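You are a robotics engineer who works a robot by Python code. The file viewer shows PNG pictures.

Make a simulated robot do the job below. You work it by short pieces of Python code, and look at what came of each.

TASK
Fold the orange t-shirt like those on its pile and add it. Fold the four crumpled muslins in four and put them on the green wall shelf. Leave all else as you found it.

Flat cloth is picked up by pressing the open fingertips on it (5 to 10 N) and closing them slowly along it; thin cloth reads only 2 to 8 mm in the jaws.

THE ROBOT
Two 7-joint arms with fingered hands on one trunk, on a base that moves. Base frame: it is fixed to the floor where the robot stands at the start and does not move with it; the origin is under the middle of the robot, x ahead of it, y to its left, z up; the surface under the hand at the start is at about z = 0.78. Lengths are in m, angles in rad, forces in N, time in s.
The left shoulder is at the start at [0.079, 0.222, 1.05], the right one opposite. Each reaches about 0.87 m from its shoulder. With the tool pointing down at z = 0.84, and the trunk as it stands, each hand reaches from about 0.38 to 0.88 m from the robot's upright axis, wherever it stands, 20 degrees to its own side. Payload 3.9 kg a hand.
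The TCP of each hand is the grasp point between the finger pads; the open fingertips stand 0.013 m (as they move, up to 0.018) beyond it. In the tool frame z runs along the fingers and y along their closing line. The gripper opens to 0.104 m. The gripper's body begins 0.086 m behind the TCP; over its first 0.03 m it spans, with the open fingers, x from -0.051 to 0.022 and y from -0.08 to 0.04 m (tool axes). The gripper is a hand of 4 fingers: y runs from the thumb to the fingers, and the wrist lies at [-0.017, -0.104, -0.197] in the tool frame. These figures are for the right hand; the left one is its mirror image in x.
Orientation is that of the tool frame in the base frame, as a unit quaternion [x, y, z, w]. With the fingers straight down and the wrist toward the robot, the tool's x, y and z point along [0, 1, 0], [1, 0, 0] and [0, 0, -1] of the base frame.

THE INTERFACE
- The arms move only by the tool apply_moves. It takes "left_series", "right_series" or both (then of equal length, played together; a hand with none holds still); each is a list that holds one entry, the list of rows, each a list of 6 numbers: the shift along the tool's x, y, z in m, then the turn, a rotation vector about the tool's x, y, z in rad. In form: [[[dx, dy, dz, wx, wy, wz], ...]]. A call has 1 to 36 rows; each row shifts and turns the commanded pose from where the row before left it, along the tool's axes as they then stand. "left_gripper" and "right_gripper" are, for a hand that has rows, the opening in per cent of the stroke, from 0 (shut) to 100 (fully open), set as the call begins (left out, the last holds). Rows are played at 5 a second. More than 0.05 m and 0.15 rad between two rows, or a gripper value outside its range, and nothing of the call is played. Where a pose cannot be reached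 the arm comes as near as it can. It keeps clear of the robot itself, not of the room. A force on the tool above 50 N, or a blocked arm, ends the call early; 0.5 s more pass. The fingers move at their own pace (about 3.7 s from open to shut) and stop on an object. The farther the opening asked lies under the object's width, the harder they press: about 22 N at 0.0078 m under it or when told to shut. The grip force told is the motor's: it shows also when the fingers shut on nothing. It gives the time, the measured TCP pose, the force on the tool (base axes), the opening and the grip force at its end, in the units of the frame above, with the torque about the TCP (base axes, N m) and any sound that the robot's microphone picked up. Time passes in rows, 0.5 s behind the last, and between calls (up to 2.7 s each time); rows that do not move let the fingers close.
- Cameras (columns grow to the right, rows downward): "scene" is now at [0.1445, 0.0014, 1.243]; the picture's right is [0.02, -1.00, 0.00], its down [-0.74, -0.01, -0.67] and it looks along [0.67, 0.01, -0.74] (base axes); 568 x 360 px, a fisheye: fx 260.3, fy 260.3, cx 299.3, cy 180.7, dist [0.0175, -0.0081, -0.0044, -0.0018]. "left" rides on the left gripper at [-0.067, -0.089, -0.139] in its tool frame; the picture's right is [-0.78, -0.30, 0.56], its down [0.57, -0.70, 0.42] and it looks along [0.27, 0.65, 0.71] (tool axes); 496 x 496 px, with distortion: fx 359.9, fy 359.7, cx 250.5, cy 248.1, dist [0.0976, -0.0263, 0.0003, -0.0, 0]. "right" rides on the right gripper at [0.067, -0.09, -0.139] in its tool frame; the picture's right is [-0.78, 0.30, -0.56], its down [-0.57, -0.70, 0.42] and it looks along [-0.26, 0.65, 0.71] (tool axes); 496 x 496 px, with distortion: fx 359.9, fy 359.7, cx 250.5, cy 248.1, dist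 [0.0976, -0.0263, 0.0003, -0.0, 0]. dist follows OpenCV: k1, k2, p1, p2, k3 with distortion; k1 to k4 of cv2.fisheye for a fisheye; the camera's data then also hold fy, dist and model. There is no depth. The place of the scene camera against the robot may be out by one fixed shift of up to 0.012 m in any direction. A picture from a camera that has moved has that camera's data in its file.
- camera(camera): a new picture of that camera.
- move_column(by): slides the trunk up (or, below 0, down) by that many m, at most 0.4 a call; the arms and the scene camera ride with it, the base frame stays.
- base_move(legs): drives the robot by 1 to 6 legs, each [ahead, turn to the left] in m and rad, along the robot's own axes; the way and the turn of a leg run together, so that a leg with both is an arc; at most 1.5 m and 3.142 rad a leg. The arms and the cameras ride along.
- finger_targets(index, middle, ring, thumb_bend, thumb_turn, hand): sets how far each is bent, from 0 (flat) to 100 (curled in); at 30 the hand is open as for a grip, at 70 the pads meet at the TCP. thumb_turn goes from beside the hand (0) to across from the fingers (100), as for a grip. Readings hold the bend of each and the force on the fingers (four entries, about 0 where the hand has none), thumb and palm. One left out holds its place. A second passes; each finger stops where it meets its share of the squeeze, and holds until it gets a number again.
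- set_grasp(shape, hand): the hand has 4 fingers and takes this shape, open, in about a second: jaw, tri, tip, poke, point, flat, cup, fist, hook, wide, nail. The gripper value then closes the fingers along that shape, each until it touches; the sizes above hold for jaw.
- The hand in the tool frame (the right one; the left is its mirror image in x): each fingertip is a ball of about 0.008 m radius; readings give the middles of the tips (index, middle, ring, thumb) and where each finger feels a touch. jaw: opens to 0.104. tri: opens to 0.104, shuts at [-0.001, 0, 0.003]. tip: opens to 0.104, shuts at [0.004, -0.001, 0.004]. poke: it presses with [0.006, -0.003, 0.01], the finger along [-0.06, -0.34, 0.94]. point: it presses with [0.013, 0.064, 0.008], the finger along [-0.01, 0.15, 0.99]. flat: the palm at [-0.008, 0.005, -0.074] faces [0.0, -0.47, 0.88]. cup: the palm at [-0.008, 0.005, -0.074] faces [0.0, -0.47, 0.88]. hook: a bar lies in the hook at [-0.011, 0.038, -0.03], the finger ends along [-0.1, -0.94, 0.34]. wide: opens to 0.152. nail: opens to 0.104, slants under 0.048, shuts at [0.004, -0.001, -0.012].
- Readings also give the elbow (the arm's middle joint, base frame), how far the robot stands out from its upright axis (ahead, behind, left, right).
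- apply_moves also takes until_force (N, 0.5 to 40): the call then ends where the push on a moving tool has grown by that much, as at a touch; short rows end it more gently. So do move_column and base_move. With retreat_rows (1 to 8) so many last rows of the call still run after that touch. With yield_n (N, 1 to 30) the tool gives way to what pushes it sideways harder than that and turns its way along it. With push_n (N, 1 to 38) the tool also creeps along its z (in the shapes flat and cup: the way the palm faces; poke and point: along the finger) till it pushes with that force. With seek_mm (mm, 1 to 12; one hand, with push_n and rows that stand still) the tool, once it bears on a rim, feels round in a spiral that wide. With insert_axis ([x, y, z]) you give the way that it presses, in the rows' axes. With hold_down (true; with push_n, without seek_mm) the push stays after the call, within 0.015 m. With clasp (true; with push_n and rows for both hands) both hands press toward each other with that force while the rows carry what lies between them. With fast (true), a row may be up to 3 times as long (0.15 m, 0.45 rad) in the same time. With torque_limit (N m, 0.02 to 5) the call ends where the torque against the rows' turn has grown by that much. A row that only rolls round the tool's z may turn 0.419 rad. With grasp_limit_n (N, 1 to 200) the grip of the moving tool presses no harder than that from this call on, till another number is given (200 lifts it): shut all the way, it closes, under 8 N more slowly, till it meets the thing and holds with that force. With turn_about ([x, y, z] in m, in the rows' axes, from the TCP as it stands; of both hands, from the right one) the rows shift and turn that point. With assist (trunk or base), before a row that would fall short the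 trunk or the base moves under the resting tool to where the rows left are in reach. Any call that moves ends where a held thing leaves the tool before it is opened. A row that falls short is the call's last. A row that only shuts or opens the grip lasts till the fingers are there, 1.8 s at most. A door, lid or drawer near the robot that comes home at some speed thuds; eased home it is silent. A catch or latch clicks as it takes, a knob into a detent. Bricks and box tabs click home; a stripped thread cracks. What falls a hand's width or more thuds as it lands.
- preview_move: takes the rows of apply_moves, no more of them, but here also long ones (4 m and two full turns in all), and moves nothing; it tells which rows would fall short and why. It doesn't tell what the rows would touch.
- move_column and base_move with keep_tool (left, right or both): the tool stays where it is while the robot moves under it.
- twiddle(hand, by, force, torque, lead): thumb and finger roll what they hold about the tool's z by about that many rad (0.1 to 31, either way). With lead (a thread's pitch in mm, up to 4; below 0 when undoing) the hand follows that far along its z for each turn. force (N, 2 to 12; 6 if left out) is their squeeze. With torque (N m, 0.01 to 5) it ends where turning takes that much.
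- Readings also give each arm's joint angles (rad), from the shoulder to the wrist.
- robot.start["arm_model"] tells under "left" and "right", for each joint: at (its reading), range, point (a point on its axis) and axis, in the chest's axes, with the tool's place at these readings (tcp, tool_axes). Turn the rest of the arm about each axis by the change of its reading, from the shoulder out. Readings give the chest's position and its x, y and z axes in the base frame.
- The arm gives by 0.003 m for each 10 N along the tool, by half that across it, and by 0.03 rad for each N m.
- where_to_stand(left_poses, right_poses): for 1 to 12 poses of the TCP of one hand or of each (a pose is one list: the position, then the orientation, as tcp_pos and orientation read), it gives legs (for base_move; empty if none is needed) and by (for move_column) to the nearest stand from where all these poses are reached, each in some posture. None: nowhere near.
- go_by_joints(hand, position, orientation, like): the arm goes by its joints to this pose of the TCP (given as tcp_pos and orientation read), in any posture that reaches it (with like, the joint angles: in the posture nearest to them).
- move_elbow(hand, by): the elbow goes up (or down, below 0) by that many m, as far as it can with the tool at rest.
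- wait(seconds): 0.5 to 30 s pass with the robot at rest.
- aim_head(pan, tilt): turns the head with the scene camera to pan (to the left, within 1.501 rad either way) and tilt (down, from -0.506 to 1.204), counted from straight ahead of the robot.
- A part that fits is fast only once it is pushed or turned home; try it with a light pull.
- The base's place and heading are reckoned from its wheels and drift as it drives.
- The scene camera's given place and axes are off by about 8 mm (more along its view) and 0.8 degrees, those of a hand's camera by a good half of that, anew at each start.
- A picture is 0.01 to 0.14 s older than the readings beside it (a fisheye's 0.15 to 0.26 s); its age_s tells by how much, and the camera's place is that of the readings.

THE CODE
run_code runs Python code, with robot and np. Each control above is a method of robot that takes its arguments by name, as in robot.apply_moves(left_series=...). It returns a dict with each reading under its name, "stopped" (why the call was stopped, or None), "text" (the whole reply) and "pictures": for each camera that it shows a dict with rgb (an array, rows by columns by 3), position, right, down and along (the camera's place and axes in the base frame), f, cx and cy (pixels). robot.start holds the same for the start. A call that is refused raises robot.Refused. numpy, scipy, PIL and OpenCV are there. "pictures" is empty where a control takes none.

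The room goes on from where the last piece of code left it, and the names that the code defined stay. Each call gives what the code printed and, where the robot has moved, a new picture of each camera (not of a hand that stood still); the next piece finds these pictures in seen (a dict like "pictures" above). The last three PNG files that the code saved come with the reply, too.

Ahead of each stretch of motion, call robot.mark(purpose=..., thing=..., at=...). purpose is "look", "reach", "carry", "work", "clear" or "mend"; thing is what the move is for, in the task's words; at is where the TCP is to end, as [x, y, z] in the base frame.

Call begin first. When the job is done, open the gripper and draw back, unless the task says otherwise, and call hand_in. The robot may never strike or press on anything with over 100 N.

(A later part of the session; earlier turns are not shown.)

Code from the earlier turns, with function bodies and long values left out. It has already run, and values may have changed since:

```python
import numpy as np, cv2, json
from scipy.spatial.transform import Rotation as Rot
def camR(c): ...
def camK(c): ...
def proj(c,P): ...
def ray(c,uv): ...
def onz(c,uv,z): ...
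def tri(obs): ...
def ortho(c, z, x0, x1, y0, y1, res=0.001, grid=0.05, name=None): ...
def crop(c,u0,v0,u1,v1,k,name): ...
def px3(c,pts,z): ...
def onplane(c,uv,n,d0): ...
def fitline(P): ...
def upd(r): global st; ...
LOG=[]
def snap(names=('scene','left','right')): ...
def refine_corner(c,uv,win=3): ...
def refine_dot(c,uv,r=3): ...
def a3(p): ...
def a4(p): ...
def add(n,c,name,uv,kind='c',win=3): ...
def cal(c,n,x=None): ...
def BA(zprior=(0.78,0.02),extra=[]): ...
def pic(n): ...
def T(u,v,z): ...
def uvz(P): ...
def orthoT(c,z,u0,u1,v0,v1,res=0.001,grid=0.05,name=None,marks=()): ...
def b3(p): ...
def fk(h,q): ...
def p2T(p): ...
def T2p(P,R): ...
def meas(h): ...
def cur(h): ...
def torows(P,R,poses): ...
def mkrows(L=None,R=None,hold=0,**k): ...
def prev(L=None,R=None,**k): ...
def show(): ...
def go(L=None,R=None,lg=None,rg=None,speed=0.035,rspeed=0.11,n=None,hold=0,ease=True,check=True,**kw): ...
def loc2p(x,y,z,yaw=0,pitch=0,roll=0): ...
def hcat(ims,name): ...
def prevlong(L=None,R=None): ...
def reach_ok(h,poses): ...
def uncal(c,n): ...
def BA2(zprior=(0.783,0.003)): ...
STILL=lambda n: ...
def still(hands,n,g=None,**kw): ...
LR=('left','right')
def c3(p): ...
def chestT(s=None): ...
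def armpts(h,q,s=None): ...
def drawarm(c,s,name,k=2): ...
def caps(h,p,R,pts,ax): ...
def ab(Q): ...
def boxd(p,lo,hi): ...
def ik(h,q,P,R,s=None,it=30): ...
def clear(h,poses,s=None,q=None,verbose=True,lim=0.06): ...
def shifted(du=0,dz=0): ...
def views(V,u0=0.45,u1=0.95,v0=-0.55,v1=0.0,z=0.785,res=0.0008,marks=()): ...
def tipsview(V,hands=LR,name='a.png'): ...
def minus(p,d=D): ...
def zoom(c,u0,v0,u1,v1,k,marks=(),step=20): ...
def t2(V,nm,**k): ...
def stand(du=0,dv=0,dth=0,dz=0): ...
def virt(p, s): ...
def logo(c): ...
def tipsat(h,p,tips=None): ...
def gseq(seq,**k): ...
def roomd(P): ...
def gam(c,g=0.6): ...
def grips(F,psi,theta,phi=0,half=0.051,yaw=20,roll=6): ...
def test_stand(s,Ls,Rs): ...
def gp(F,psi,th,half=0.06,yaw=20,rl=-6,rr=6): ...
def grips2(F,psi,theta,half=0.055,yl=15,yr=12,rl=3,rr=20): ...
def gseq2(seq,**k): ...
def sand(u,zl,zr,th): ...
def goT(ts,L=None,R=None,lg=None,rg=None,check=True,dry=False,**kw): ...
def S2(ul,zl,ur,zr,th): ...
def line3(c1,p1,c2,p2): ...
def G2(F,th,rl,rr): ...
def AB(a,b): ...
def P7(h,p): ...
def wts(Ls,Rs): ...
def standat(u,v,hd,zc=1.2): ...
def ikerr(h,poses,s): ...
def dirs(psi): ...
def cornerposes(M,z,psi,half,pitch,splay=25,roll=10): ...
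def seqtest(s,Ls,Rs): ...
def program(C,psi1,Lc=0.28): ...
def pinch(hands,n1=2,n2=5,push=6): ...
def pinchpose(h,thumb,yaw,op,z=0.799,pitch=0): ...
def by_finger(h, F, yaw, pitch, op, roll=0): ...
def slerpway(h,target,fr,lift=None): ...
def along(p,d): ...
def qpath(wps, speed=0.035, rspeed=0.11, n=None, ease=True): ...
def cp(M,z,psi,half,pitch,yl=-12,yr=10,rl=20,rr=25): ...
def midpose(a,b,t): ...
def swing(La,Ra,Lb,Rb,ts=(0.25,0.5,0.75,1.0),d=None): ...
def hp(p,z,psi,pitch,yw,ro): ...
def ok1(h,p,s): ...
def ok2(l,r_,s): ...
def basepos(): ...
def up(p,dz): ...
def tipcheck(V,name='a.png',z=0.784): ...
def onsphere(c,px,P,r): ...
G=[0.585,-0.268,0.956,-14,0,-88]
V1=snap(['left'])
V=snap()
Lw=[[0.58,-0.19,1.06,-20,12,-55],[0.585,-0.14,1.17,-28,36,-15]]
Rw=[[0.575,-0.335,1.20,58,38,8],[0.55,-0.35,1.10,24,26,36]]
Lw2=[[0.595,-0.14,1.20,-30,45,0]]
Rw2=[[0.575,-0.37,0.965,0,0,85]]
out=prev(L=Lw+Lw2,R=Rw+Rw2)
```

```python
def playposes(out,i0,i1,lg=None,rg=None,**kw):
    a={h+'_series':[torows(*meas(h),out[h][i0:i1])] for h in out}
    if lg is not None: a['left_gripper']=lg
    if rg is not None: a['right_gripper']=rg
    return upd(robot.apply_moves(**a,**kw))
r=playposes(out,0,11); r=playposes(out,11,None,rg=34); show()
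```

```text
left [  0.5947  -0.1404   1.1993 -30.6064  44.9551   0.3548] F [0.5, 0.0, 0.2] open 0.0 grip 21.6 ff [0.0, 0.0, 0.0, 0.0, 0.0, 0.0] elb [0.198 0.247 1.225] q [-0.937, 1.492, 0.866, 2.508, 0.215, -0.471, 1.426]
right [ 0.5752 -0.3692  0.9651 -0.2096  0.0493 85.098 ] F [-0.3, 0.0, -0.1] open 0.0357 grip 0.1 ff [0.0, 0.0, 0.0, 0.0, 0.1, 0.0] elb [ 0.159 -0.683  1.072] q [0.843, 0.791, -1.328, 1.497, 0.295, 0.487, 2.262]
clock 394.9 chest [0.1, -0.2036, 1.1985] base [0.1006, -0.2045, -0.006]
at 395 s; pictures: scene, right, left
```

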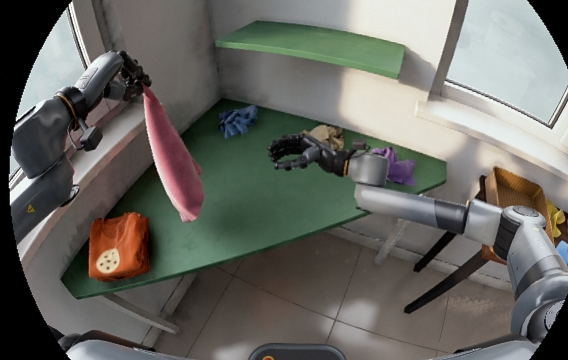

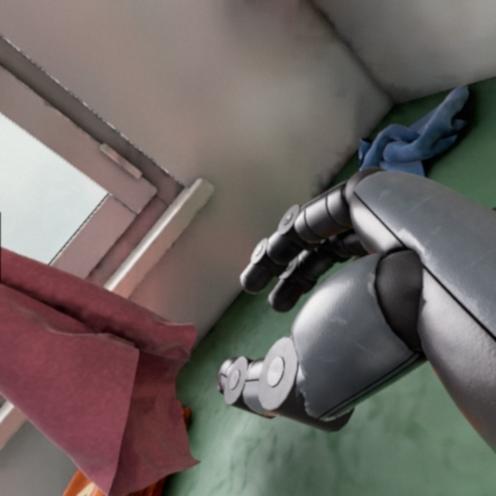

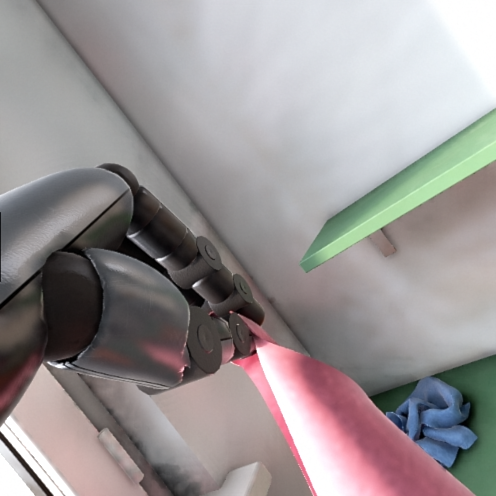

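```python
V=snap(); hcat([zoom(V['right'],0,100,360,496,2.2),zoom(V['scene'],120,40,290,260,4.0)],'a.png')
```

```text
at 397 s; pictures: a.png
```

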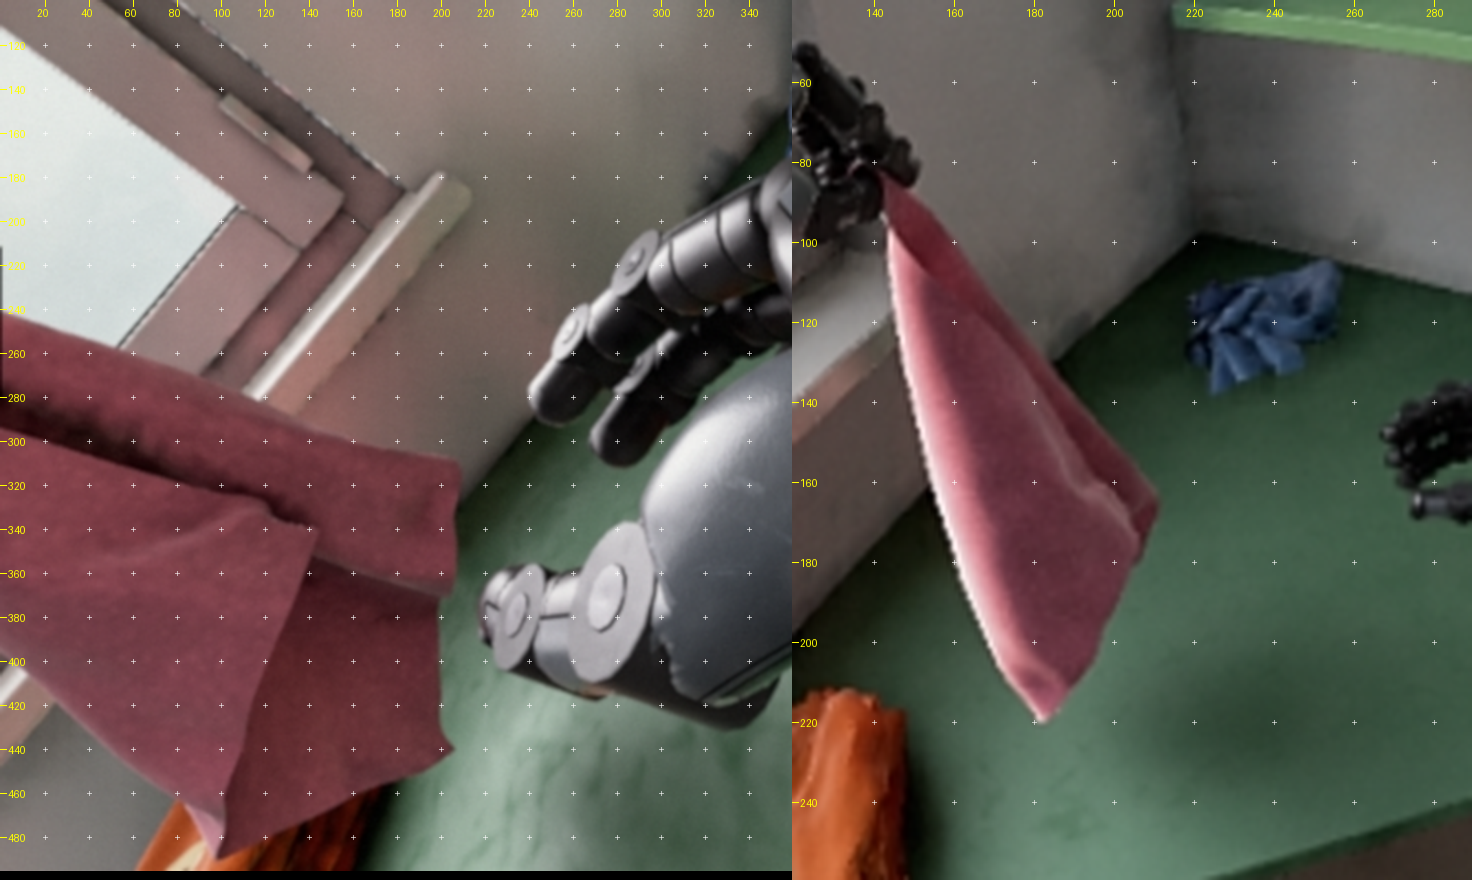

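```python
V=snap(); P=np.array(cur('left')[:3])
for nm,a,b in [('near corner',(144,340),(205,176)),('far flap',(208,310),(211,165)),('far flap low',(205,365),(207,178)),('near fold',(99,489),(182,220))]:
    q=t2(V,nm,right=a,scene=b); print('   dist',np.linalg.norm(q-P).round(3))
print(onsphere(V['right'],(205,440),P,0.39))
hcat([zoom(V['left'],180,280,496,496,2.6),zoom(V['scene'],120,60,230,230,5.5),zoom(V['right'],0,220,240,496,2.6)],'a.png')
```

```text
near corner [ 0.5972 -0.1988  0.9572] [[np.float64(2.2), np.float64(14.0)], [np.float64(-0.8), np.float64(-5.1)]]
   dist 0.249
far flap [ 0.6542 -0.2134  0.9243] [[np.float64(1.3), np.float64(6.2)], [np.float64(-0.3), np.float64(-2.4)]]
   dist 0.291
far flap low [ 0.6218 -0.1949  0.9014] [[np.float64(-1.0), np.float64(-3.5)], [np.float64(0.4), np.float64(1.3)]]
   dist 0.304
near fold [ 0.5096 -0.1218  0.9117] [[np.float64(-0.1), np.float64(-0.7)], [np.float64(0.1), np.float64(0.2)]]
   dist 0.3
[array([ 0.492, -0.478,  1.033]), array([ 0.59 , -0.094,  0.812])]
at 400 s; pictures: none, as the robot has not moved
```

```python
V=snap()
print(onsphere(V['right'],(144,340),P,0.27))
hcat([zoom(V['left'],180,280,496,496,2.0),zoom(V['scene'],120,60,230,230,4.5),zoom(V['right'],0,220,240,496,2.4)],'c.png')
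```

```text
[array([ 0.56 , -0.317,  0.998]), array([ 0.646, -0.099,  0.937])]
at 402 s; pictures: c.png
```

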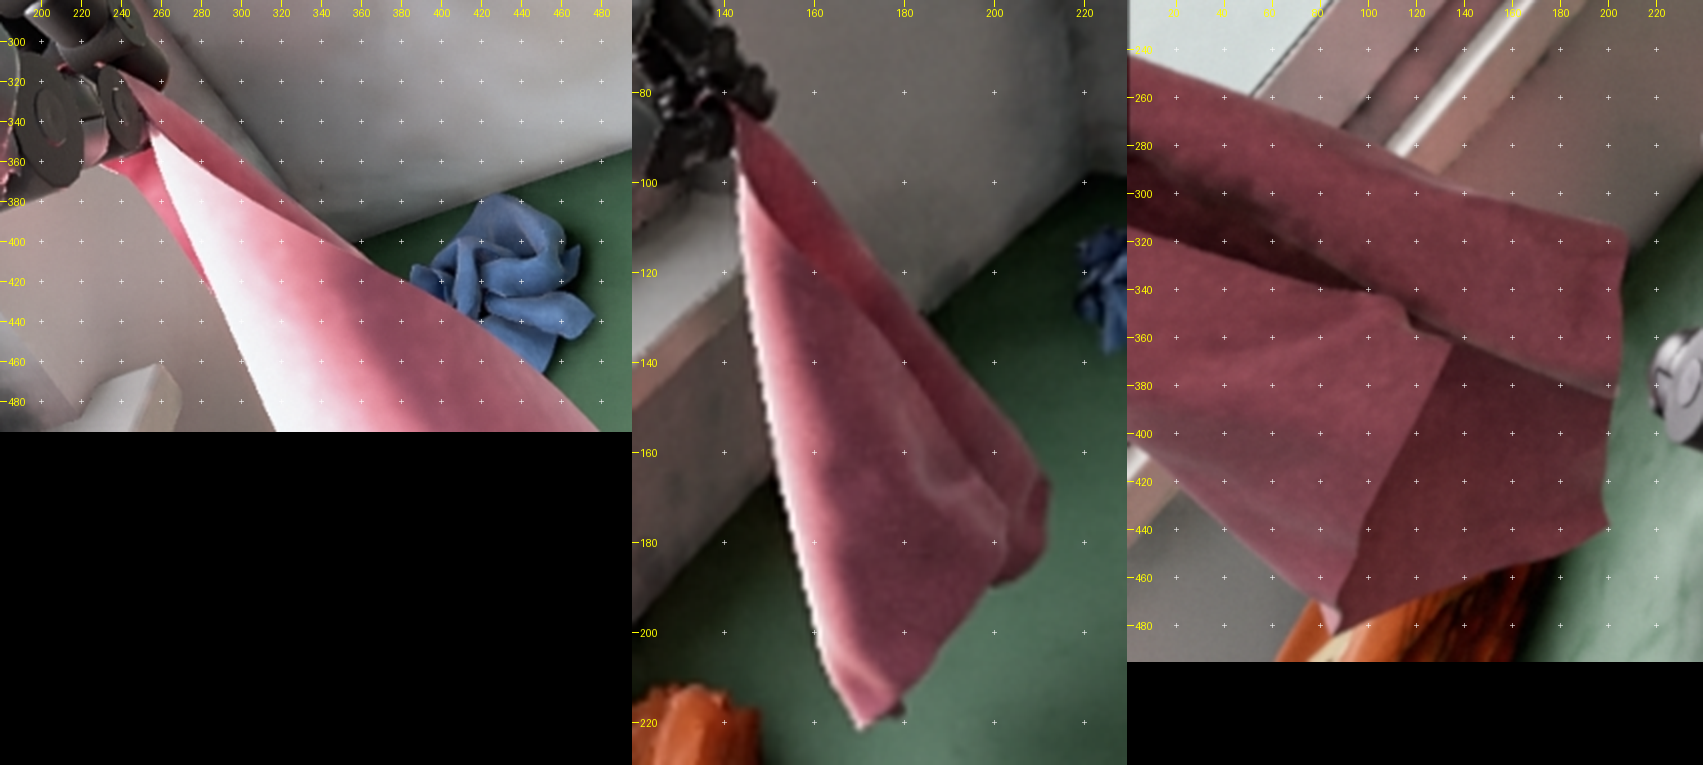

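```python
Lw=[[0.60,-0.15,1.205,-72,40,0]]; Rw=[[0.575,-0.31,0.955,0,0,85]]
out=prev(L=Lw,R=Rw,rspeed=0.07); clear('left',out['left']);clear('right',out['right'])
r=go(L=Lw,R=Rw,rspeed=0.07,rg=26); show()
```

```text
13 rows: ['every row is in reach']
left ikerr 0.000 {}
right ikerr 0.000 {}
left [  0.6006  -0.1499   1.2054 -69.3233  40.5434  -0.2851] F [0.6, 0.1, 0.0] open 0.0 grip 22.2 ff [0.1, 0.0, 0.0, 0.0, 0.1, 0.0] elb [0.276 0.219 1.133] q [-0.093, 1.292, 0.579, 2.152, 2.101, -0.857, -0.435]
right [ 0.5753 -0.3099  0.9552  0.3087  0.0522 84.9201] F [-0.3, 0.0, -0.1] open 0.0257 grip 0.1 ff [0.0, 0.0, 0.0, 0.0, 0.0, 0.0] elb [ 0.171 -0.658  1.049] q [0.813, 0.674, -1.309, 1.511, 0.29, 0.374, 2.201]
clock 406.4 chest [0.1003, -0.2034, 1.1982] base [0.1006, -0.2045, -0.006]
at 406 s; pictures: scene, right, left
```

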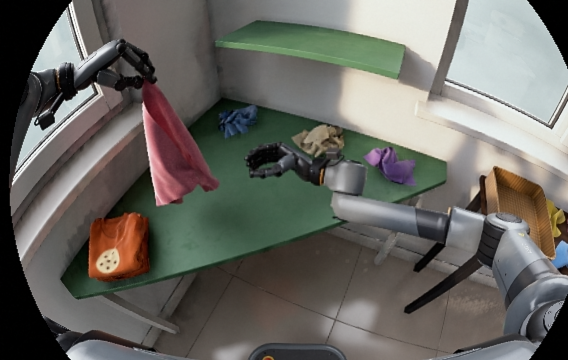

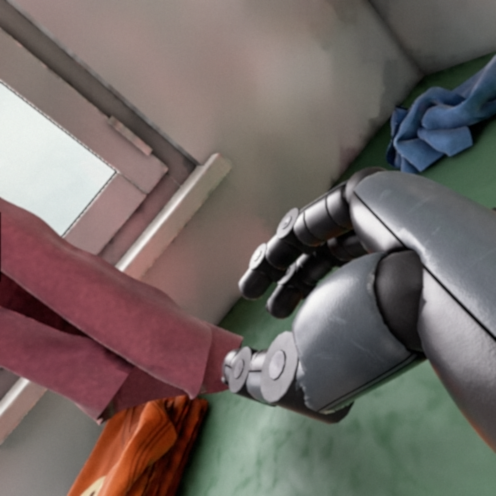

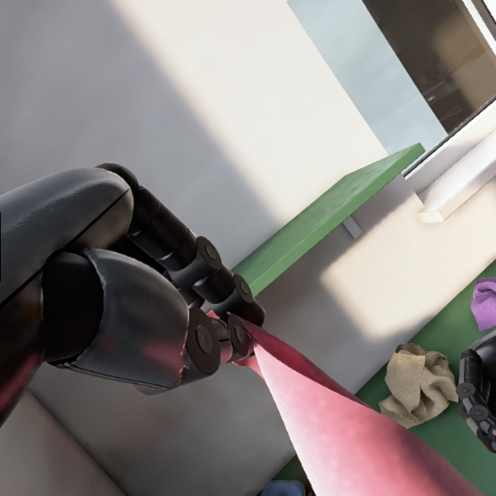

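```python
V=snap(); hcat([zoom(V['right'],0,150,360,496,2.4),zoom(V['scene'],120,60,260,240,4.6)],'a.png')
```

```text
at 408 s; pictures: a.png
```

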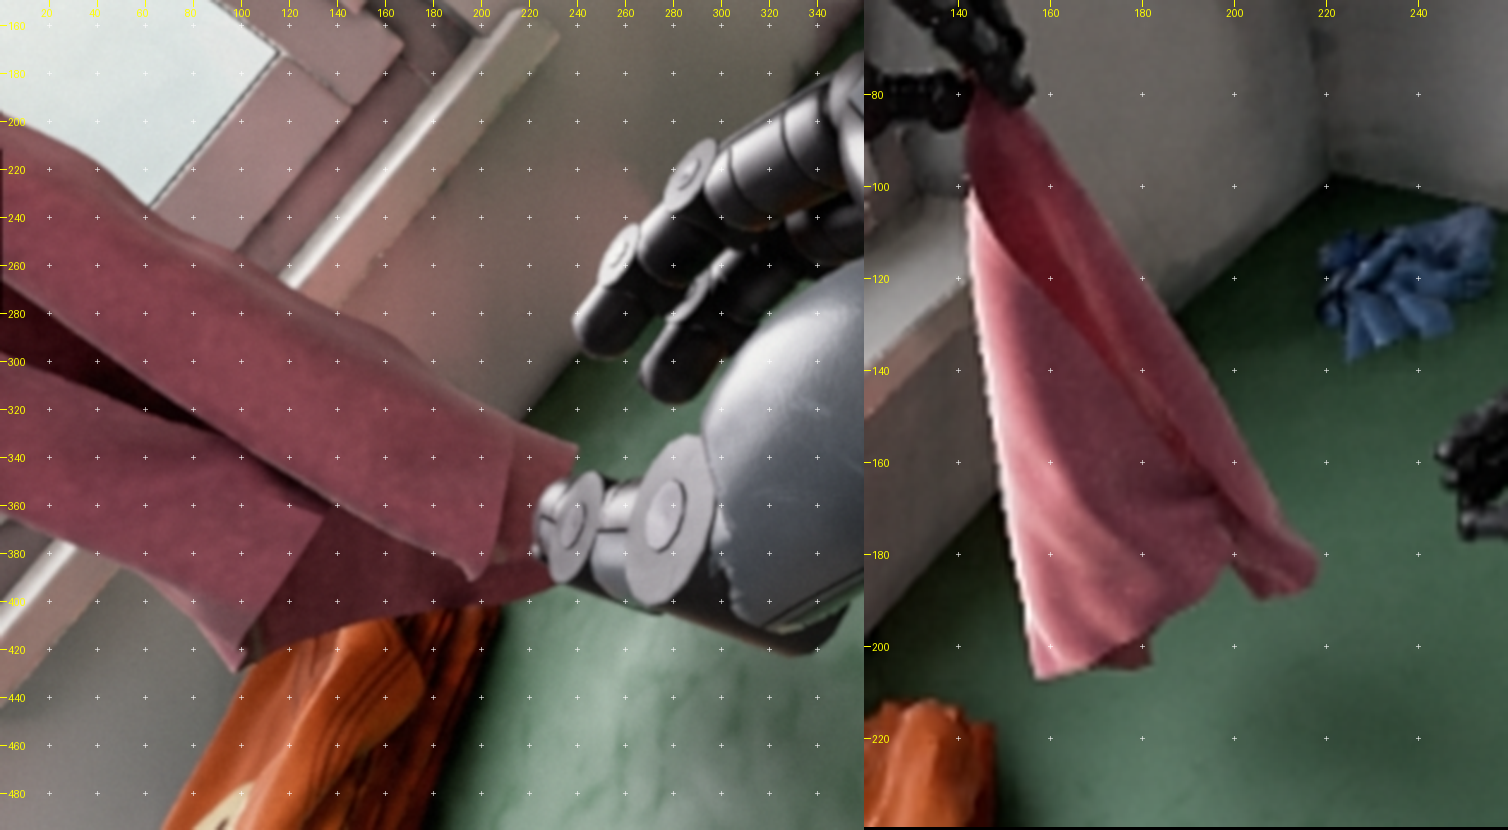

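```python
V=snap(); hcat([zoom(V['right'],60,270,280,450,4),zoom(V['scene'],165,140,230,215,10)],'a.png')
```

```text
at 410 s; pictures: a.png
```

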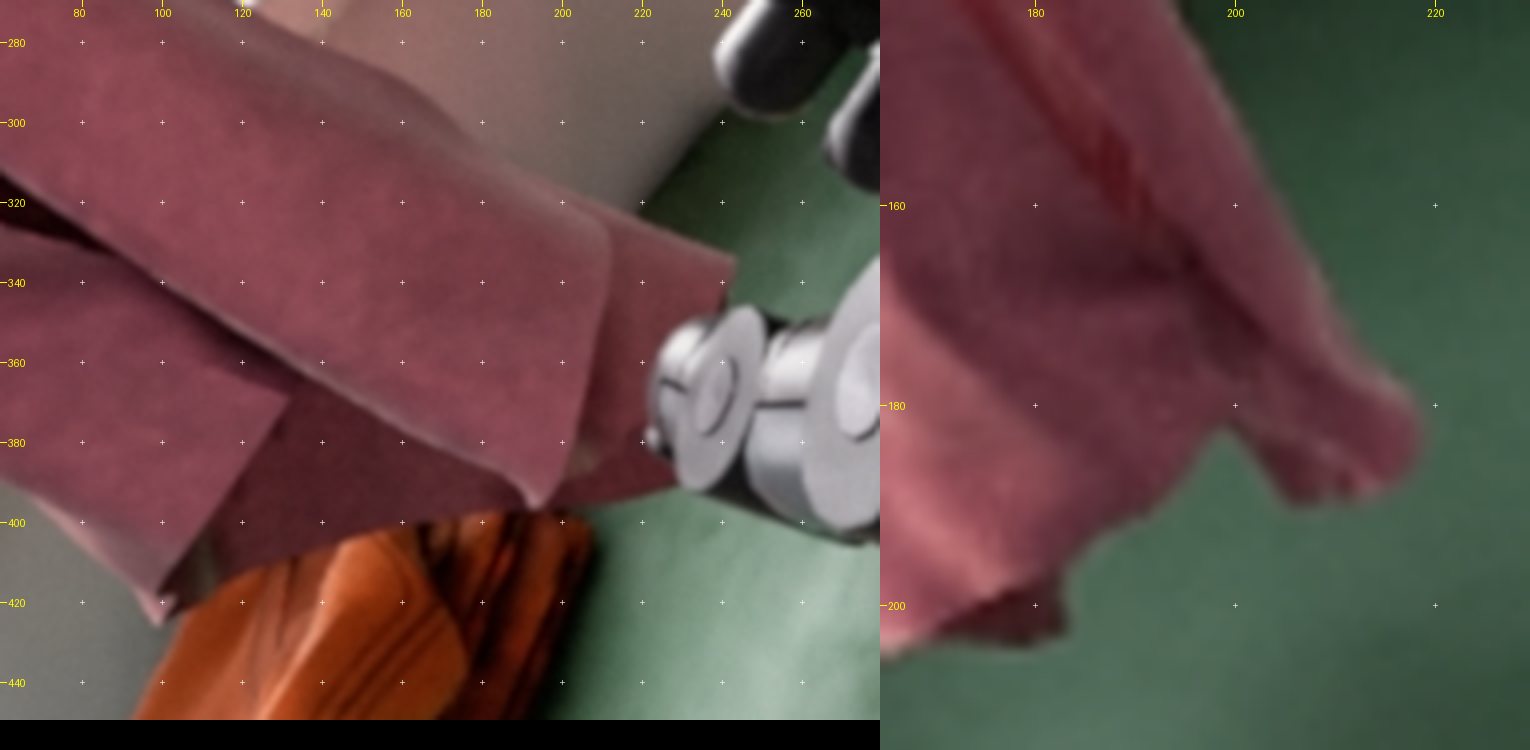

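```python
P=np.array(cur('left')[:3])
for nm,a,b in [('A',(194,396),(205.5,189.5)),('A2',(194,396),(212,188)),('fold',(212,330),(218,182)),('D',(132,369),(195,180)),('D2',(132,369),(198,182)),('low',(243,334),(218,182))]:
    q=t2(V,nm,right=a,scene=b); print('   dist',np.linalg.norm(q-P).round(3))
def rayview(c,px,other,ts):
    d=ray(c,[px])[0]; d=d/np.linalg.norm(d)
    for t in ts:
        Q=c['position']+d*t; print('  ',np.round(uvz(Q),3),np.round(proj(other,Q),1),np.linalg.norm(uvz(Q)-P).round(3))
rayview(V['right'],(194,396),V['scene'],np.arange(0.22,0.34,0.02))
rayview(V['right'],(212,330),V['scene'],np.arange(0.24,0.36,0.02))
rayview(V['right'],(132,369),V['scene'],np.arange(0.24,0.36,0.02))
```

```text
A [ 0.5729 -0.1893  0.9154] [[np.float64(-1.1), np.float64(-4.1)], [np.float64(0.4), np.float64(1.2)]]
   dist 0.294
A2 [ 0.5665 -0.2065  0.9231] [[np.float64(-0.8), np.float64(-2.9)], [np.float64(0.3), np.float64(0.8)]]
   dist 0.29
fold [ 0.5947 -0.224   0.9294] [[np.float64(3.1), np.float64(18.4)], [np.float64(-0.9), np.float64(-5.4)]]
   dist 0.286
D [ 0.5692 -0.1758  0.9627] [[np.float64(-0.4), np.float64(-1.4)], [np.float64(0.1), np.float64(0.4)]]
   dist 0.246
D2 [ 0.5652 -0.1818  0.9624] [[np.float64(0.3), np.float64(2.9)], [np.float64(-0.2), np.float64(-0.9)]]
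   dist 0.248
low [ 0.6124 -0.2211  0.9043] [[np.float64(2.4), np.float64(11.8)], [np.float64(-0.7), np.float64(-3.5)]]
   dist 0.31
   [ 0.547 -0.26   0.948] [233.7 182.1] 0.285
   [ 0.553 -0.243  0.94 ] [226.6 184.6] 0.286
   [ 0.559 -0.226  0.931] [219.9 187. ] 0.288
   [ 0.564 -0.209  0.923] [213.3 189.3] 0.291
   [ 0.57  -0.191  0.914] [207.  191.6] 0.296
   [ 0.576 -0.174  0.906] [201.  193.8] 0.302
   [ 0.581 -0.157  0.897] [195.2 195.9] 0.309
   [ 0.59  -0.253  0.951] [227.4 169. ] 0.275
   [ 0.598 -0.237  0.944] [220.8 170.3] 0.276
   [ 0.607 -0.221  0.936] [214.5 171.6] 0.279
   [ 0.616 -0.204  0.929] [208.4 172.8] 0.283
   [ 0.624 -0.188  0.921] [202.6 174.1] 0.288
   [ 0.633 -0.171  0.914] [197.  175.2] 0.294
   [ 0.553 -0.228  0.977] [216.8 175.5] 0.246
   [ 0.558 -0.21   0.972] [209.  177.4] 0.245
   [ 0.564 -0.192  0.966] [201.5 179.3] 0.245
   [ 0.569 -0.173  0.961] [194.2 181.1] 0.247
   [ 0.575 -0.155  0.956] [187.1 182.9] 0.251
   [ 0.581 -0.136  0.951] [180.4 184.6] 0.256
at 410 s; pictures: none, as the robot has not moved
```

```python
Lw=[[0.615,-0.17,1.215,3,45,0]]; Rw=[[0.60,-0.32,0.95,-25,0,85]]
out=prev(L=Lw,R=Rw,rspeed=0.08); clear('left',out['left']);clear('right',out['right'])
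r=go(L=Lw,R=Rw,rspeed=0.08); show()
```

```text
18 rows: ['every row is in reach']
left ikerr 0.000 {}
right ikerr 0.000 {}
left [ 0.6141 -0.17    1.2139  2.8171 45.3192 -0.2406] F [0.5, 0.2, 0.2] open 0.0 grip 21.9 ff [0.1, 0.0, 0.0, 0.0, 0.0, 0.0] elb [0.313 0.172 1.326] q [-0.888, 2.08, 0.948, 2.489, 0.358, -1.422, 1.897]
right [  0.5998  -0.3214   0.9501 -25.4415   0.1022  84.8408] F [-0.1, -0.3, -0.3] open 0.0257 grip 0.0 ff [0.0, 0.0, 0.0, 0.1, 0.1, 0.1] elb [ 0.091 -0.567  0.94 ] q [0.318, 0.344, -0.82, 1.66, 0.054, -0.12, 1.925]
clock 414.4 chest [0.0999, -0.2034, 1.1989] base [0.1006, -0.2045, -0.006]
at 414 s; pictures: scene, right, left
```

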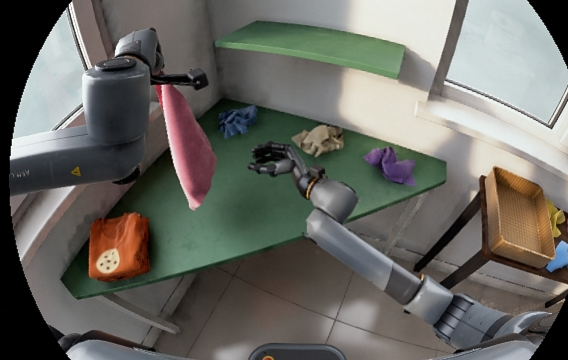

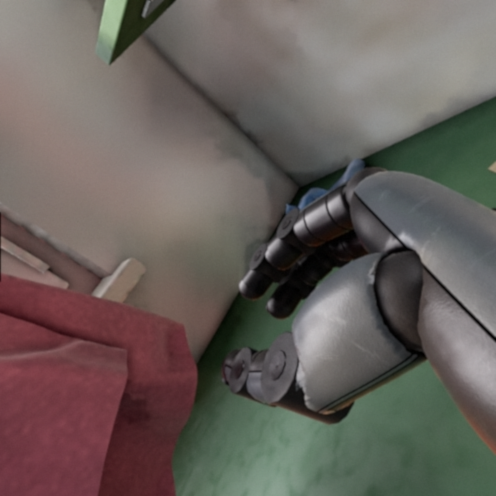

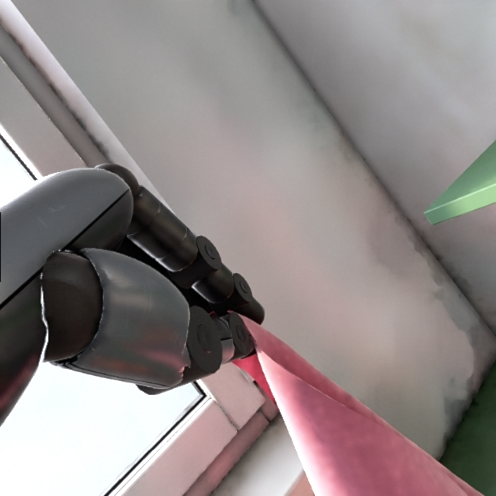

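```python
V=snap(); hcat([zoom(V['right'],0,150,360,496,2.4),zoom(V['scene'],140,80,280,240,5.2)],'a.png')
```

```text
at 416 s; pictures: a.png
```

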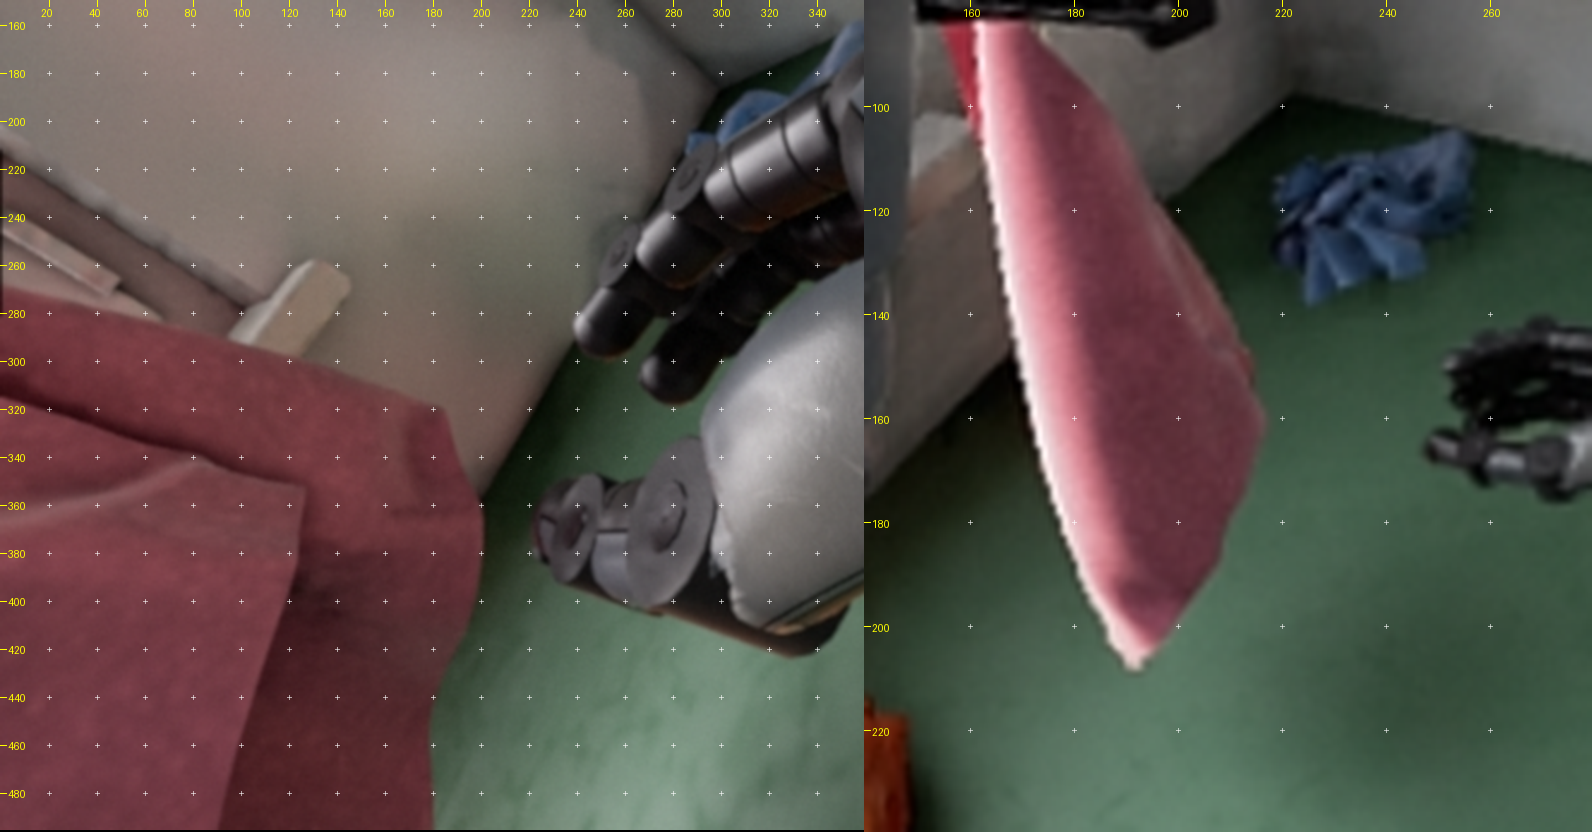

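```python
V=snap(); P=np.array(cur('left')[:3])
hcat([zoom(V['right'],0,250,260,496,3.2),zoom(V['scene'],165,100,230,215,7)],'a.png')
for px in [(127,352),(185,320),(200,378),(90,494)]:
    print(px); rayview(V['right'],px,V['scene'],np.arange(0.22,0.38,0.025))
```

```text
(127, 352)
   [ 0.607 -0.255  0.985] [224.2 153.7] 0.244
   [ 0.624 -0.238  0.979] [216.5 152.7] 0.245
   [ 0.641 -0.22   0.973] [209.3 151.7] 0.247
   [ 0.658 -0.203  0.967] [202.5 150.8] 0.253
   [ 0.675 -0.185  0.961] [196.  149.9] 0.26
   [ 0.692 -0.168  0.955] [189.8 149.1] 0.27
   [ 0.709 -0.15   0.95 ] [184.  148.3] 0.281
(185, 320)
   [ 0.624 -0.281  0.969] [234.9 151.1] 0.269
   [ 0.643 -0.266  0.961] [228.4 149.8] 0.272
   [ 0.662 -0.252  0.954] [222.3 148.7] 0.277
   [ 0.681 -0.237  0.946] [216.5 147.6] 0.284
   [ 0.7   -0.223  0.938] [211.1 146.6] 0.293
   [ 0.719 -0.208  0.931] [206.  145.6] 0.304
   [ 0.738 -0.194  0.923] [201.1 144.7] 0.317
(200, 378)
   [ 0.604 -0.271  0.945] [234.  164.9] 0.287
   [ 0.62  -0.255  0.935] [227.4 164.9] 0.292
   [ 0.637 -0.239  0.924] [221.3 164.8] 0.299
   [ 0.653 -0.224  0.914] [215.4 164.7] 0.307
   [ 0.67  -0.208  0.904] [210.  164.7] 0.317
   [ 0.686 -0.192  0.893] [204.8 164.6] 0.329
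   [ 0.703 -0.177  0.883] [199.9 164.6] 0.343
(90, 494)
   [ 0.556 -0.225  0.964] [216.6 178.9] 0.263
   [ 0.567 -0.205  0.956] [208.1 180.1] 0.265
   [ 0.578 -0.184  0.947] [199.9 181.2] 0.269
   [ 0.589 -0.163  0.939] [192.2 182.3] 0.276
   [ 0.6   -0.142  0.931] [184.9 183.4] 0.285
   [ 0.612 -0.121  0.923] [177.9 184.3] 0.295
   [ 0.623 -0.1    0.914] [171.4 185.3] 0.308
at 416 s; pictures: a.png
```

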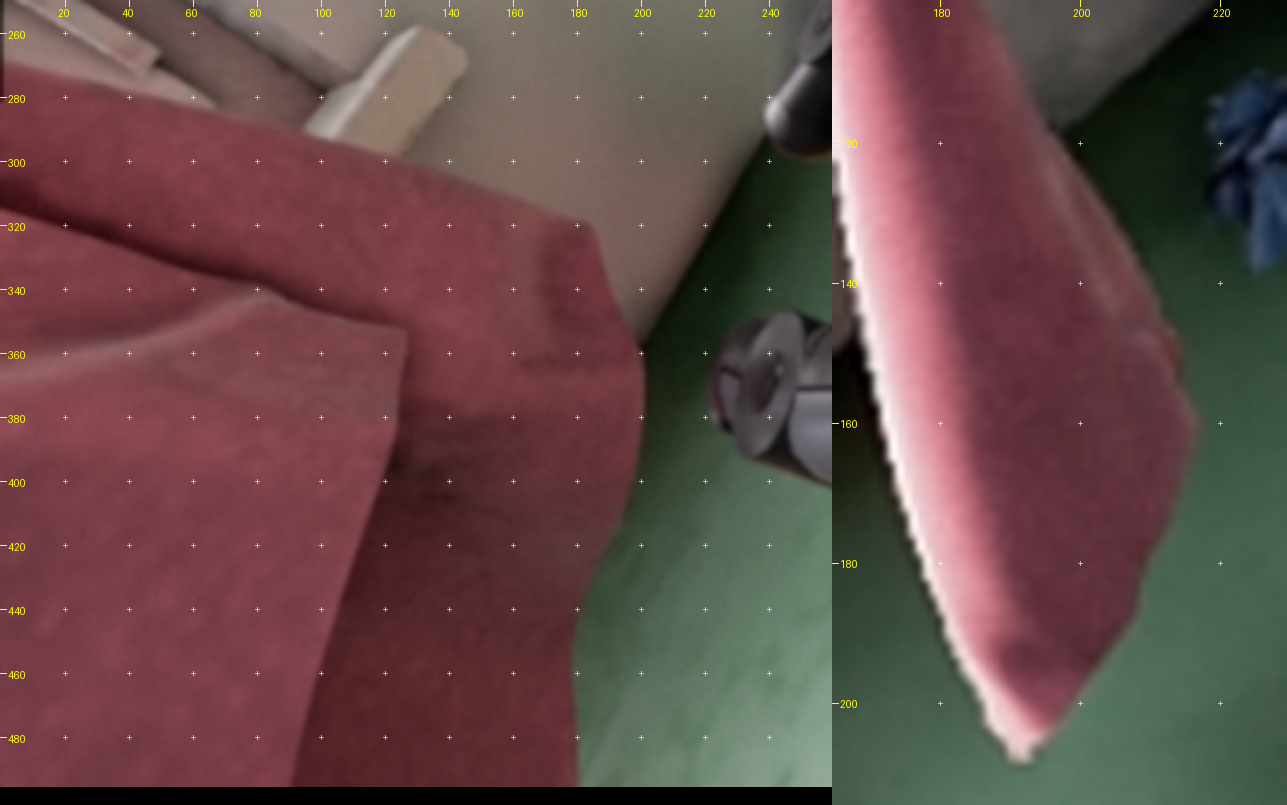

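```python
V=snap(); show()
zoom(V['scene'],0,0,568,360,2.2,step=40).save('a.png')
hcat([zoom(V[h],0,0,496,496,1.6,step=40) for h in LR],'b.png')
```

```text
left [ 0.6141 -0.17    1.2139  2.8171 45.3192 -0.2406] F [0.5, 0.2, 0.2] open 0.0 grip 21.9 ff [0.1, 0.0, 0.0, 0.0, 0.0, 0.0] elb [0.313 0.172 1.326] q [-0.888, 2.08, 0.948, 2.489, 0.358, -1.422, 1.897]
right [  0.5998  -0.3214   0.9501 -25.4415   0.1022  84.8408] F [-0.1, -0.3, -0.3] open 0.0257 grip 0.0 ff [0.0, 0.0, 0.0, 0.1, 0.1, 0.1] elb [ 0.091 -0.567  0.94 ] q [0.318, 0.344, -0.82, 1.66, 0.054, -0.12, 1.925]
clock 414.4 chest [0.0999, -0.2034, 1.1989] base [0.1006, -0.2045, -0.006]
at 416 s; pictures: a.png, b.png
```

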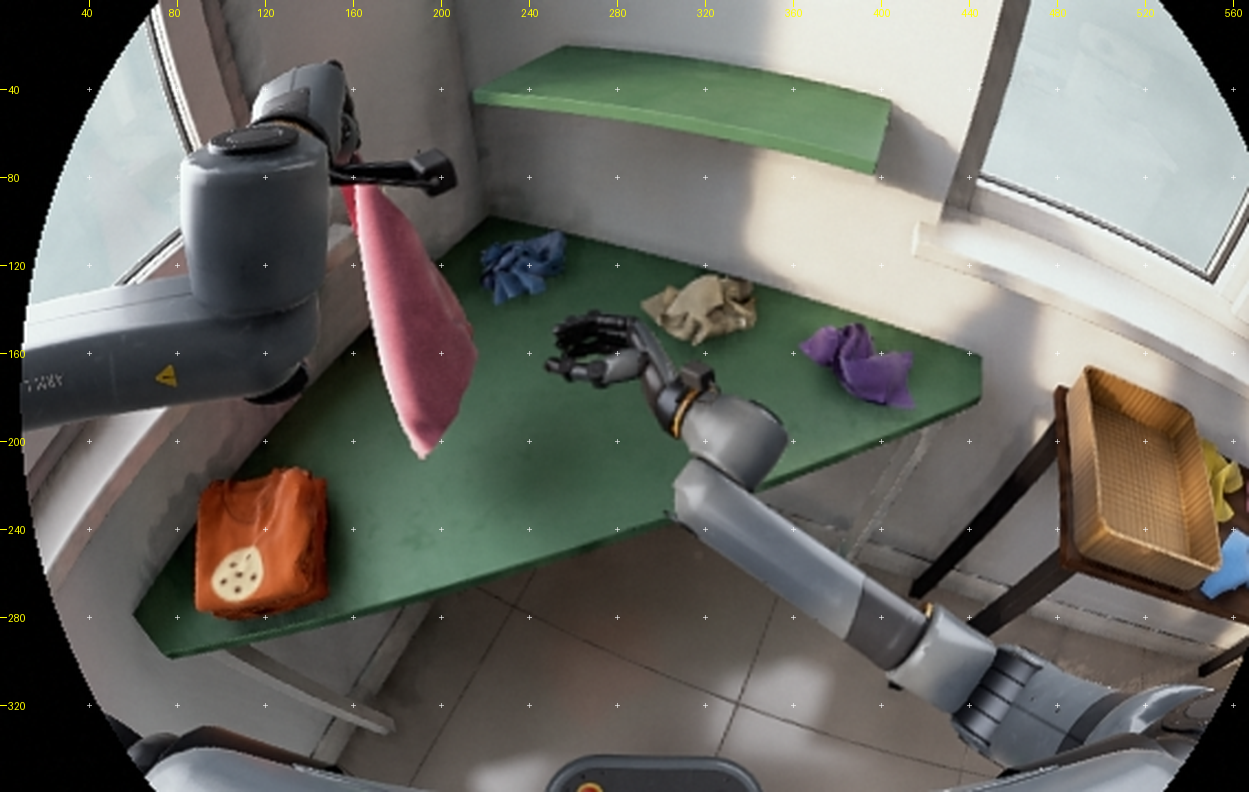

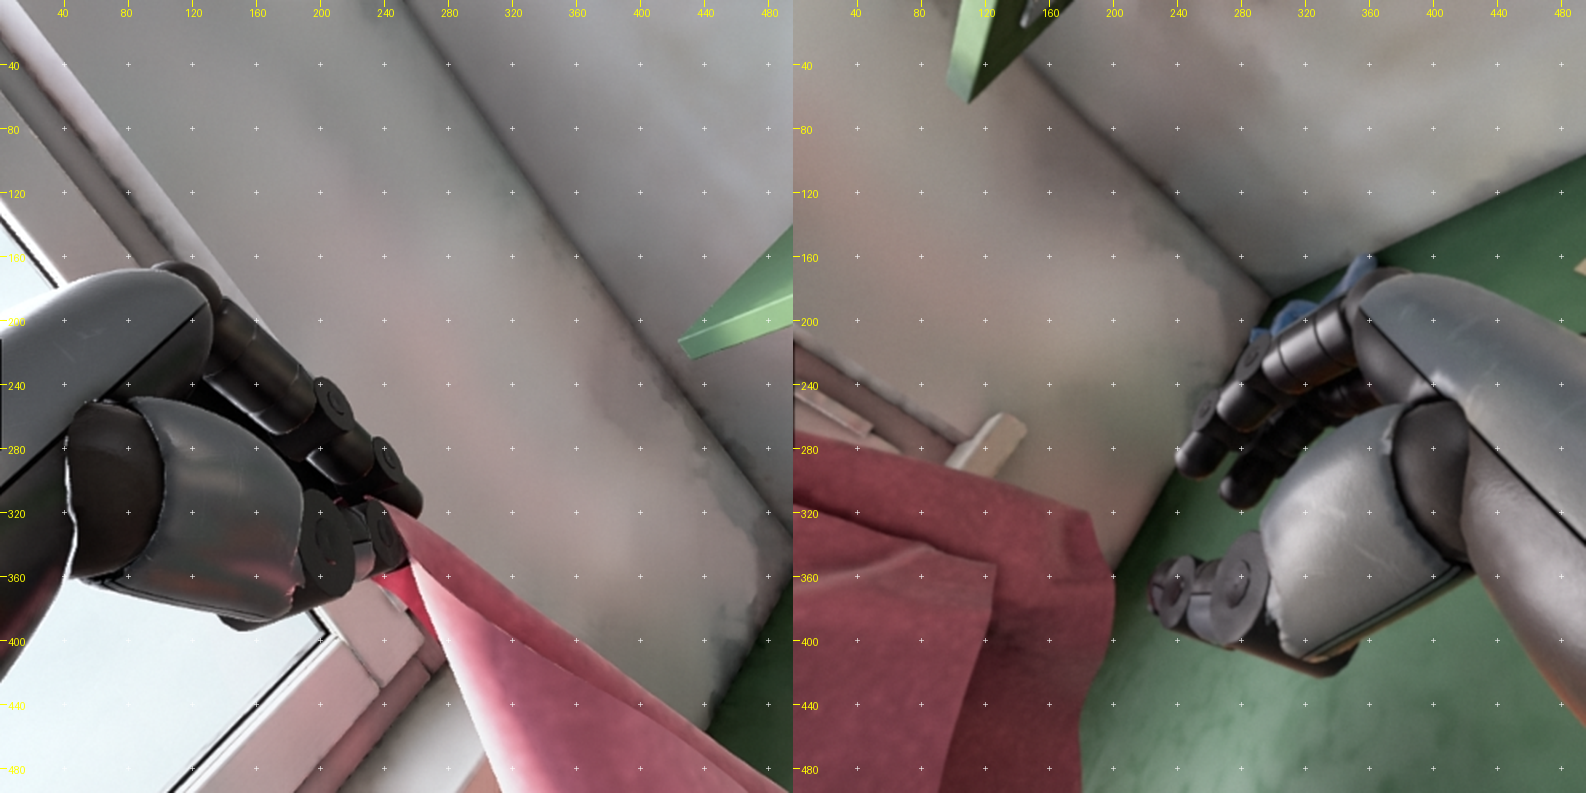

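```python
def zoomE(c,x0,y0,x1,y1,k,marks=(),step=20,gamma=1.0,clip=3.0):
    import cv2
    d=dict(c); im=c['rgb'].copy()
    lab=cv2.cvtColor(im,cv2.COLOR_RGB2LAB)
    lab[...,0]=cv2.createCLAHE(clipLimit=clip,tileGridSize=(6,6)).apply(lab[...,0])
    d['rgb']=cv2.cvtColor(lab,cv2.COLOR_LAB2RGB)
    return zoom(d,x0,y0,x1,y1,k,marks,step)
hcat([zoomE(V['scene'],140,70,260,220,6,step=10),zoomE(V['right'],0,250,300,496,3.2)],'a.png')
P=np.array(cur('left')[:3])
rayview(V['right'],(127,352),V['scene'],np.arange(0.16,0.30,0.01))
print(uvz(V['right']['position']),uvz(V['scene']['position']))
```

```text
[ 0.567 -0.297  0.999] [244.3 156.5] 0.254
   [ 0.573 -0.29   0.997] [240.8 156. ] 0.252
   [ 0.58  -0.283  0.994] [237.3 155.5] 0.249
   [ 0.587 -0.276  0.992] [233.9 155. ] 0.248
   [ 0.594 -0.269  0.989] [230.6 154.6] 0.246
   [ 0.6   -0.262  0.987] [227.4 154.1] 0.245
   [ 0.607 -0.255  0.985] [224.2 153.7] 0.244
   [ 0.614 -0.248  0.982] [221.1 153.3] 0.244
   [ 0.621 -0.241  0.98 ] [218.  152.9] 0.244
   [ 0.628 -0.234  0.978] [215.1 152.5] 0.245
   [ 0.634 -0.227  0.975] [212.2 152.1] 0.246
   [ 0.641 -0.22   0.973] [209.3 151.7] 0.247
   [ 0.648 -0.213  0.971] [206.5 151.3] 0.249
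   [ 0.655 -0.206  0.968] [203.8 150.9] 0.251
[ 0.4585 -0.4086  1.0364] [ 0.155  -0.2695  1.3897]
at 416 s; pictures: a.png
```

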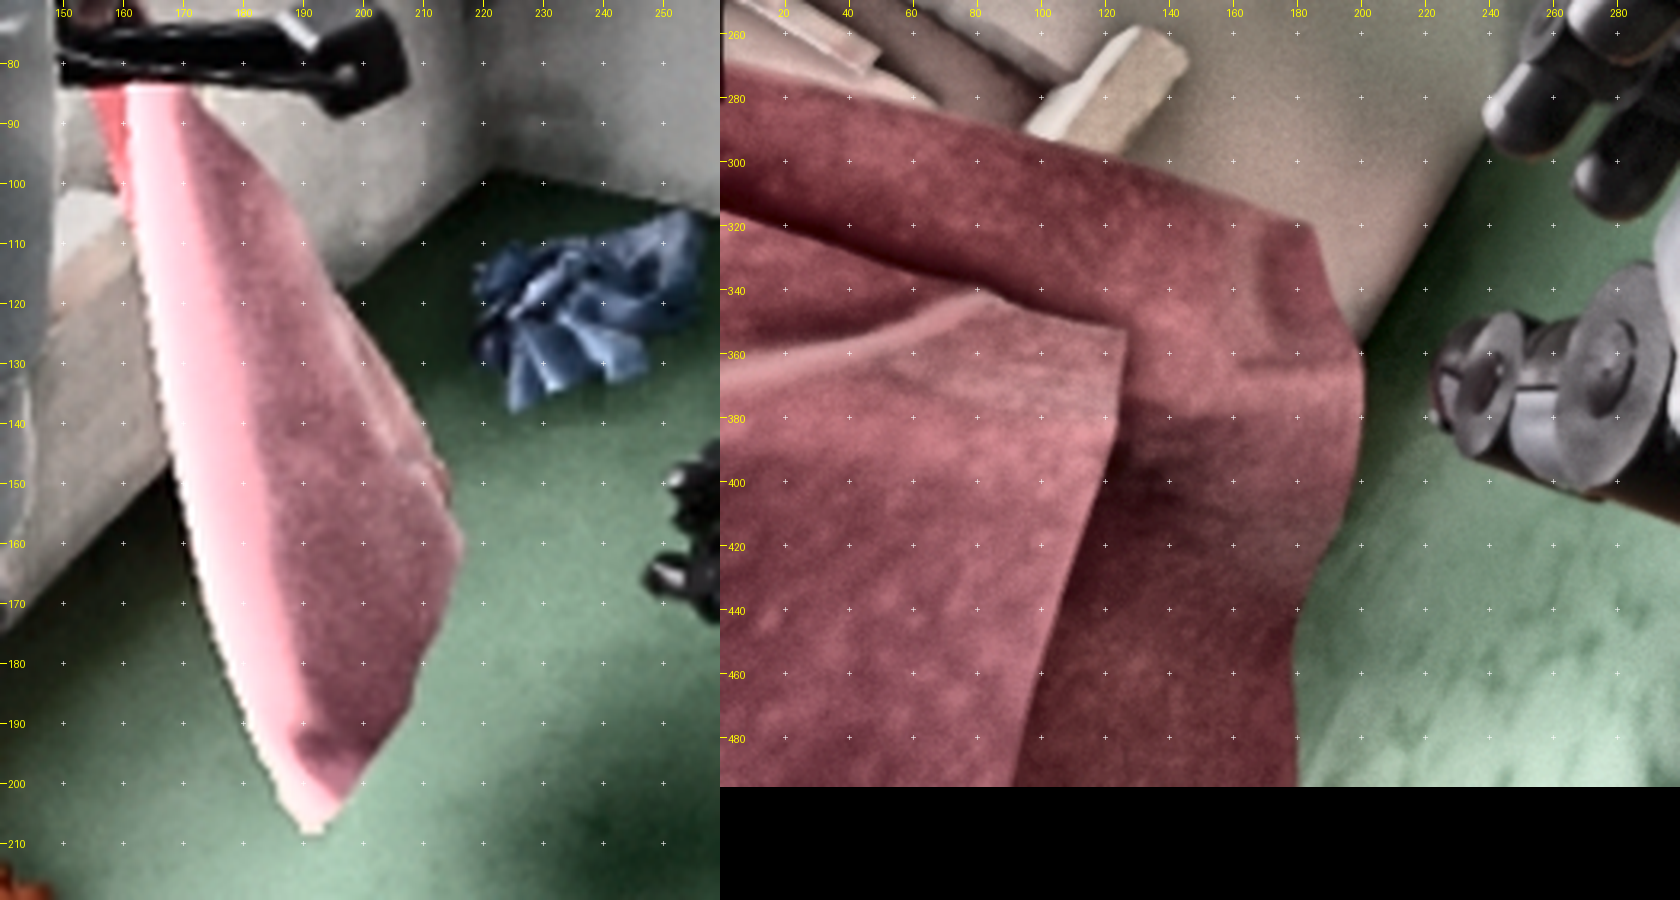

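```python
def poseof(s,h):
    return T2p(np.array(s[h+'_tcp_pos']),Rot.from_quat(s[h+'_orientation']).as_matrix())
for i in range(len(LOG)-9,len(LOG)):
    s=LOG[i]['st']
    try: print(i,s['clock'],np.round(poseof(s,'left'),2),np.round(poseof(s,'right'),2))
    except Exception as e: print(i,e,list(s.keys()))
ims=[];ims2=[]
for i in range(len(LOG)-6,len(LOG)-1):
    ims.append(zoomE(LOG[i]['right'],0,150,330,496,1.2,step=40)); ims2.append(zoomE(LOG[i]['scene'],130,60,262,225,3,step=20))
hcat(ims,'a.png');hcat(ims2,'b.png')
```

```text
102 389.1 [  0.59  -0.27   0.96 -13.75   0.   -88.05] [ 0.6  -0.31  1.24 95.15 39.87 -0.26]
103 394.9 [  0.59  -0.14   1.2  -30.61  44.96   0.35] [ 0.58 -0.37  0.97 -0.21  0.05 85.1 ]
104 394.9 [  0.59  -0.14   1.2  -30.61  44.96   0.35] [ 0.58 -0.37  0.97 -0.21  0.05 85.1 ]
105 394.9 [  0.59  -0.14   1.2  -30.61  44.96   0.35] [ 0.58 -0.37  0.97 -0.21  0.05 85.1 ]
106 406.4 [  0.6   -0.15   1.21 -69.32  40.54  -0.29] [ 0.58 -0.31  0.96  0.31  0.05 84.92]
107 406.4 [  0.6   -0.15   1.21 -69.32  40.54  -0.29] [ 0.58 -0.31  0.96  0.31  0.05 84.92]
108 414.4 [ 0.61 -0.17  1.21  2.82 45.32 -0.24] [  0.6   -0.32   0.95 -25.44   0.1   84.84]
109 414.4 [ 0.61 -0.17  1.21  2.82 45.32 -0.24] [  0.6   -0.32   0.95 -25.44   0.1   84.84]
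110 414.4 [ 0.61 -0.17  1.21  2.82 45.32 -0.24] [  0.6   -0.32   0.95 -25.44   0.1   84.84]
at 416 s; pictures: a.png, b.png
```

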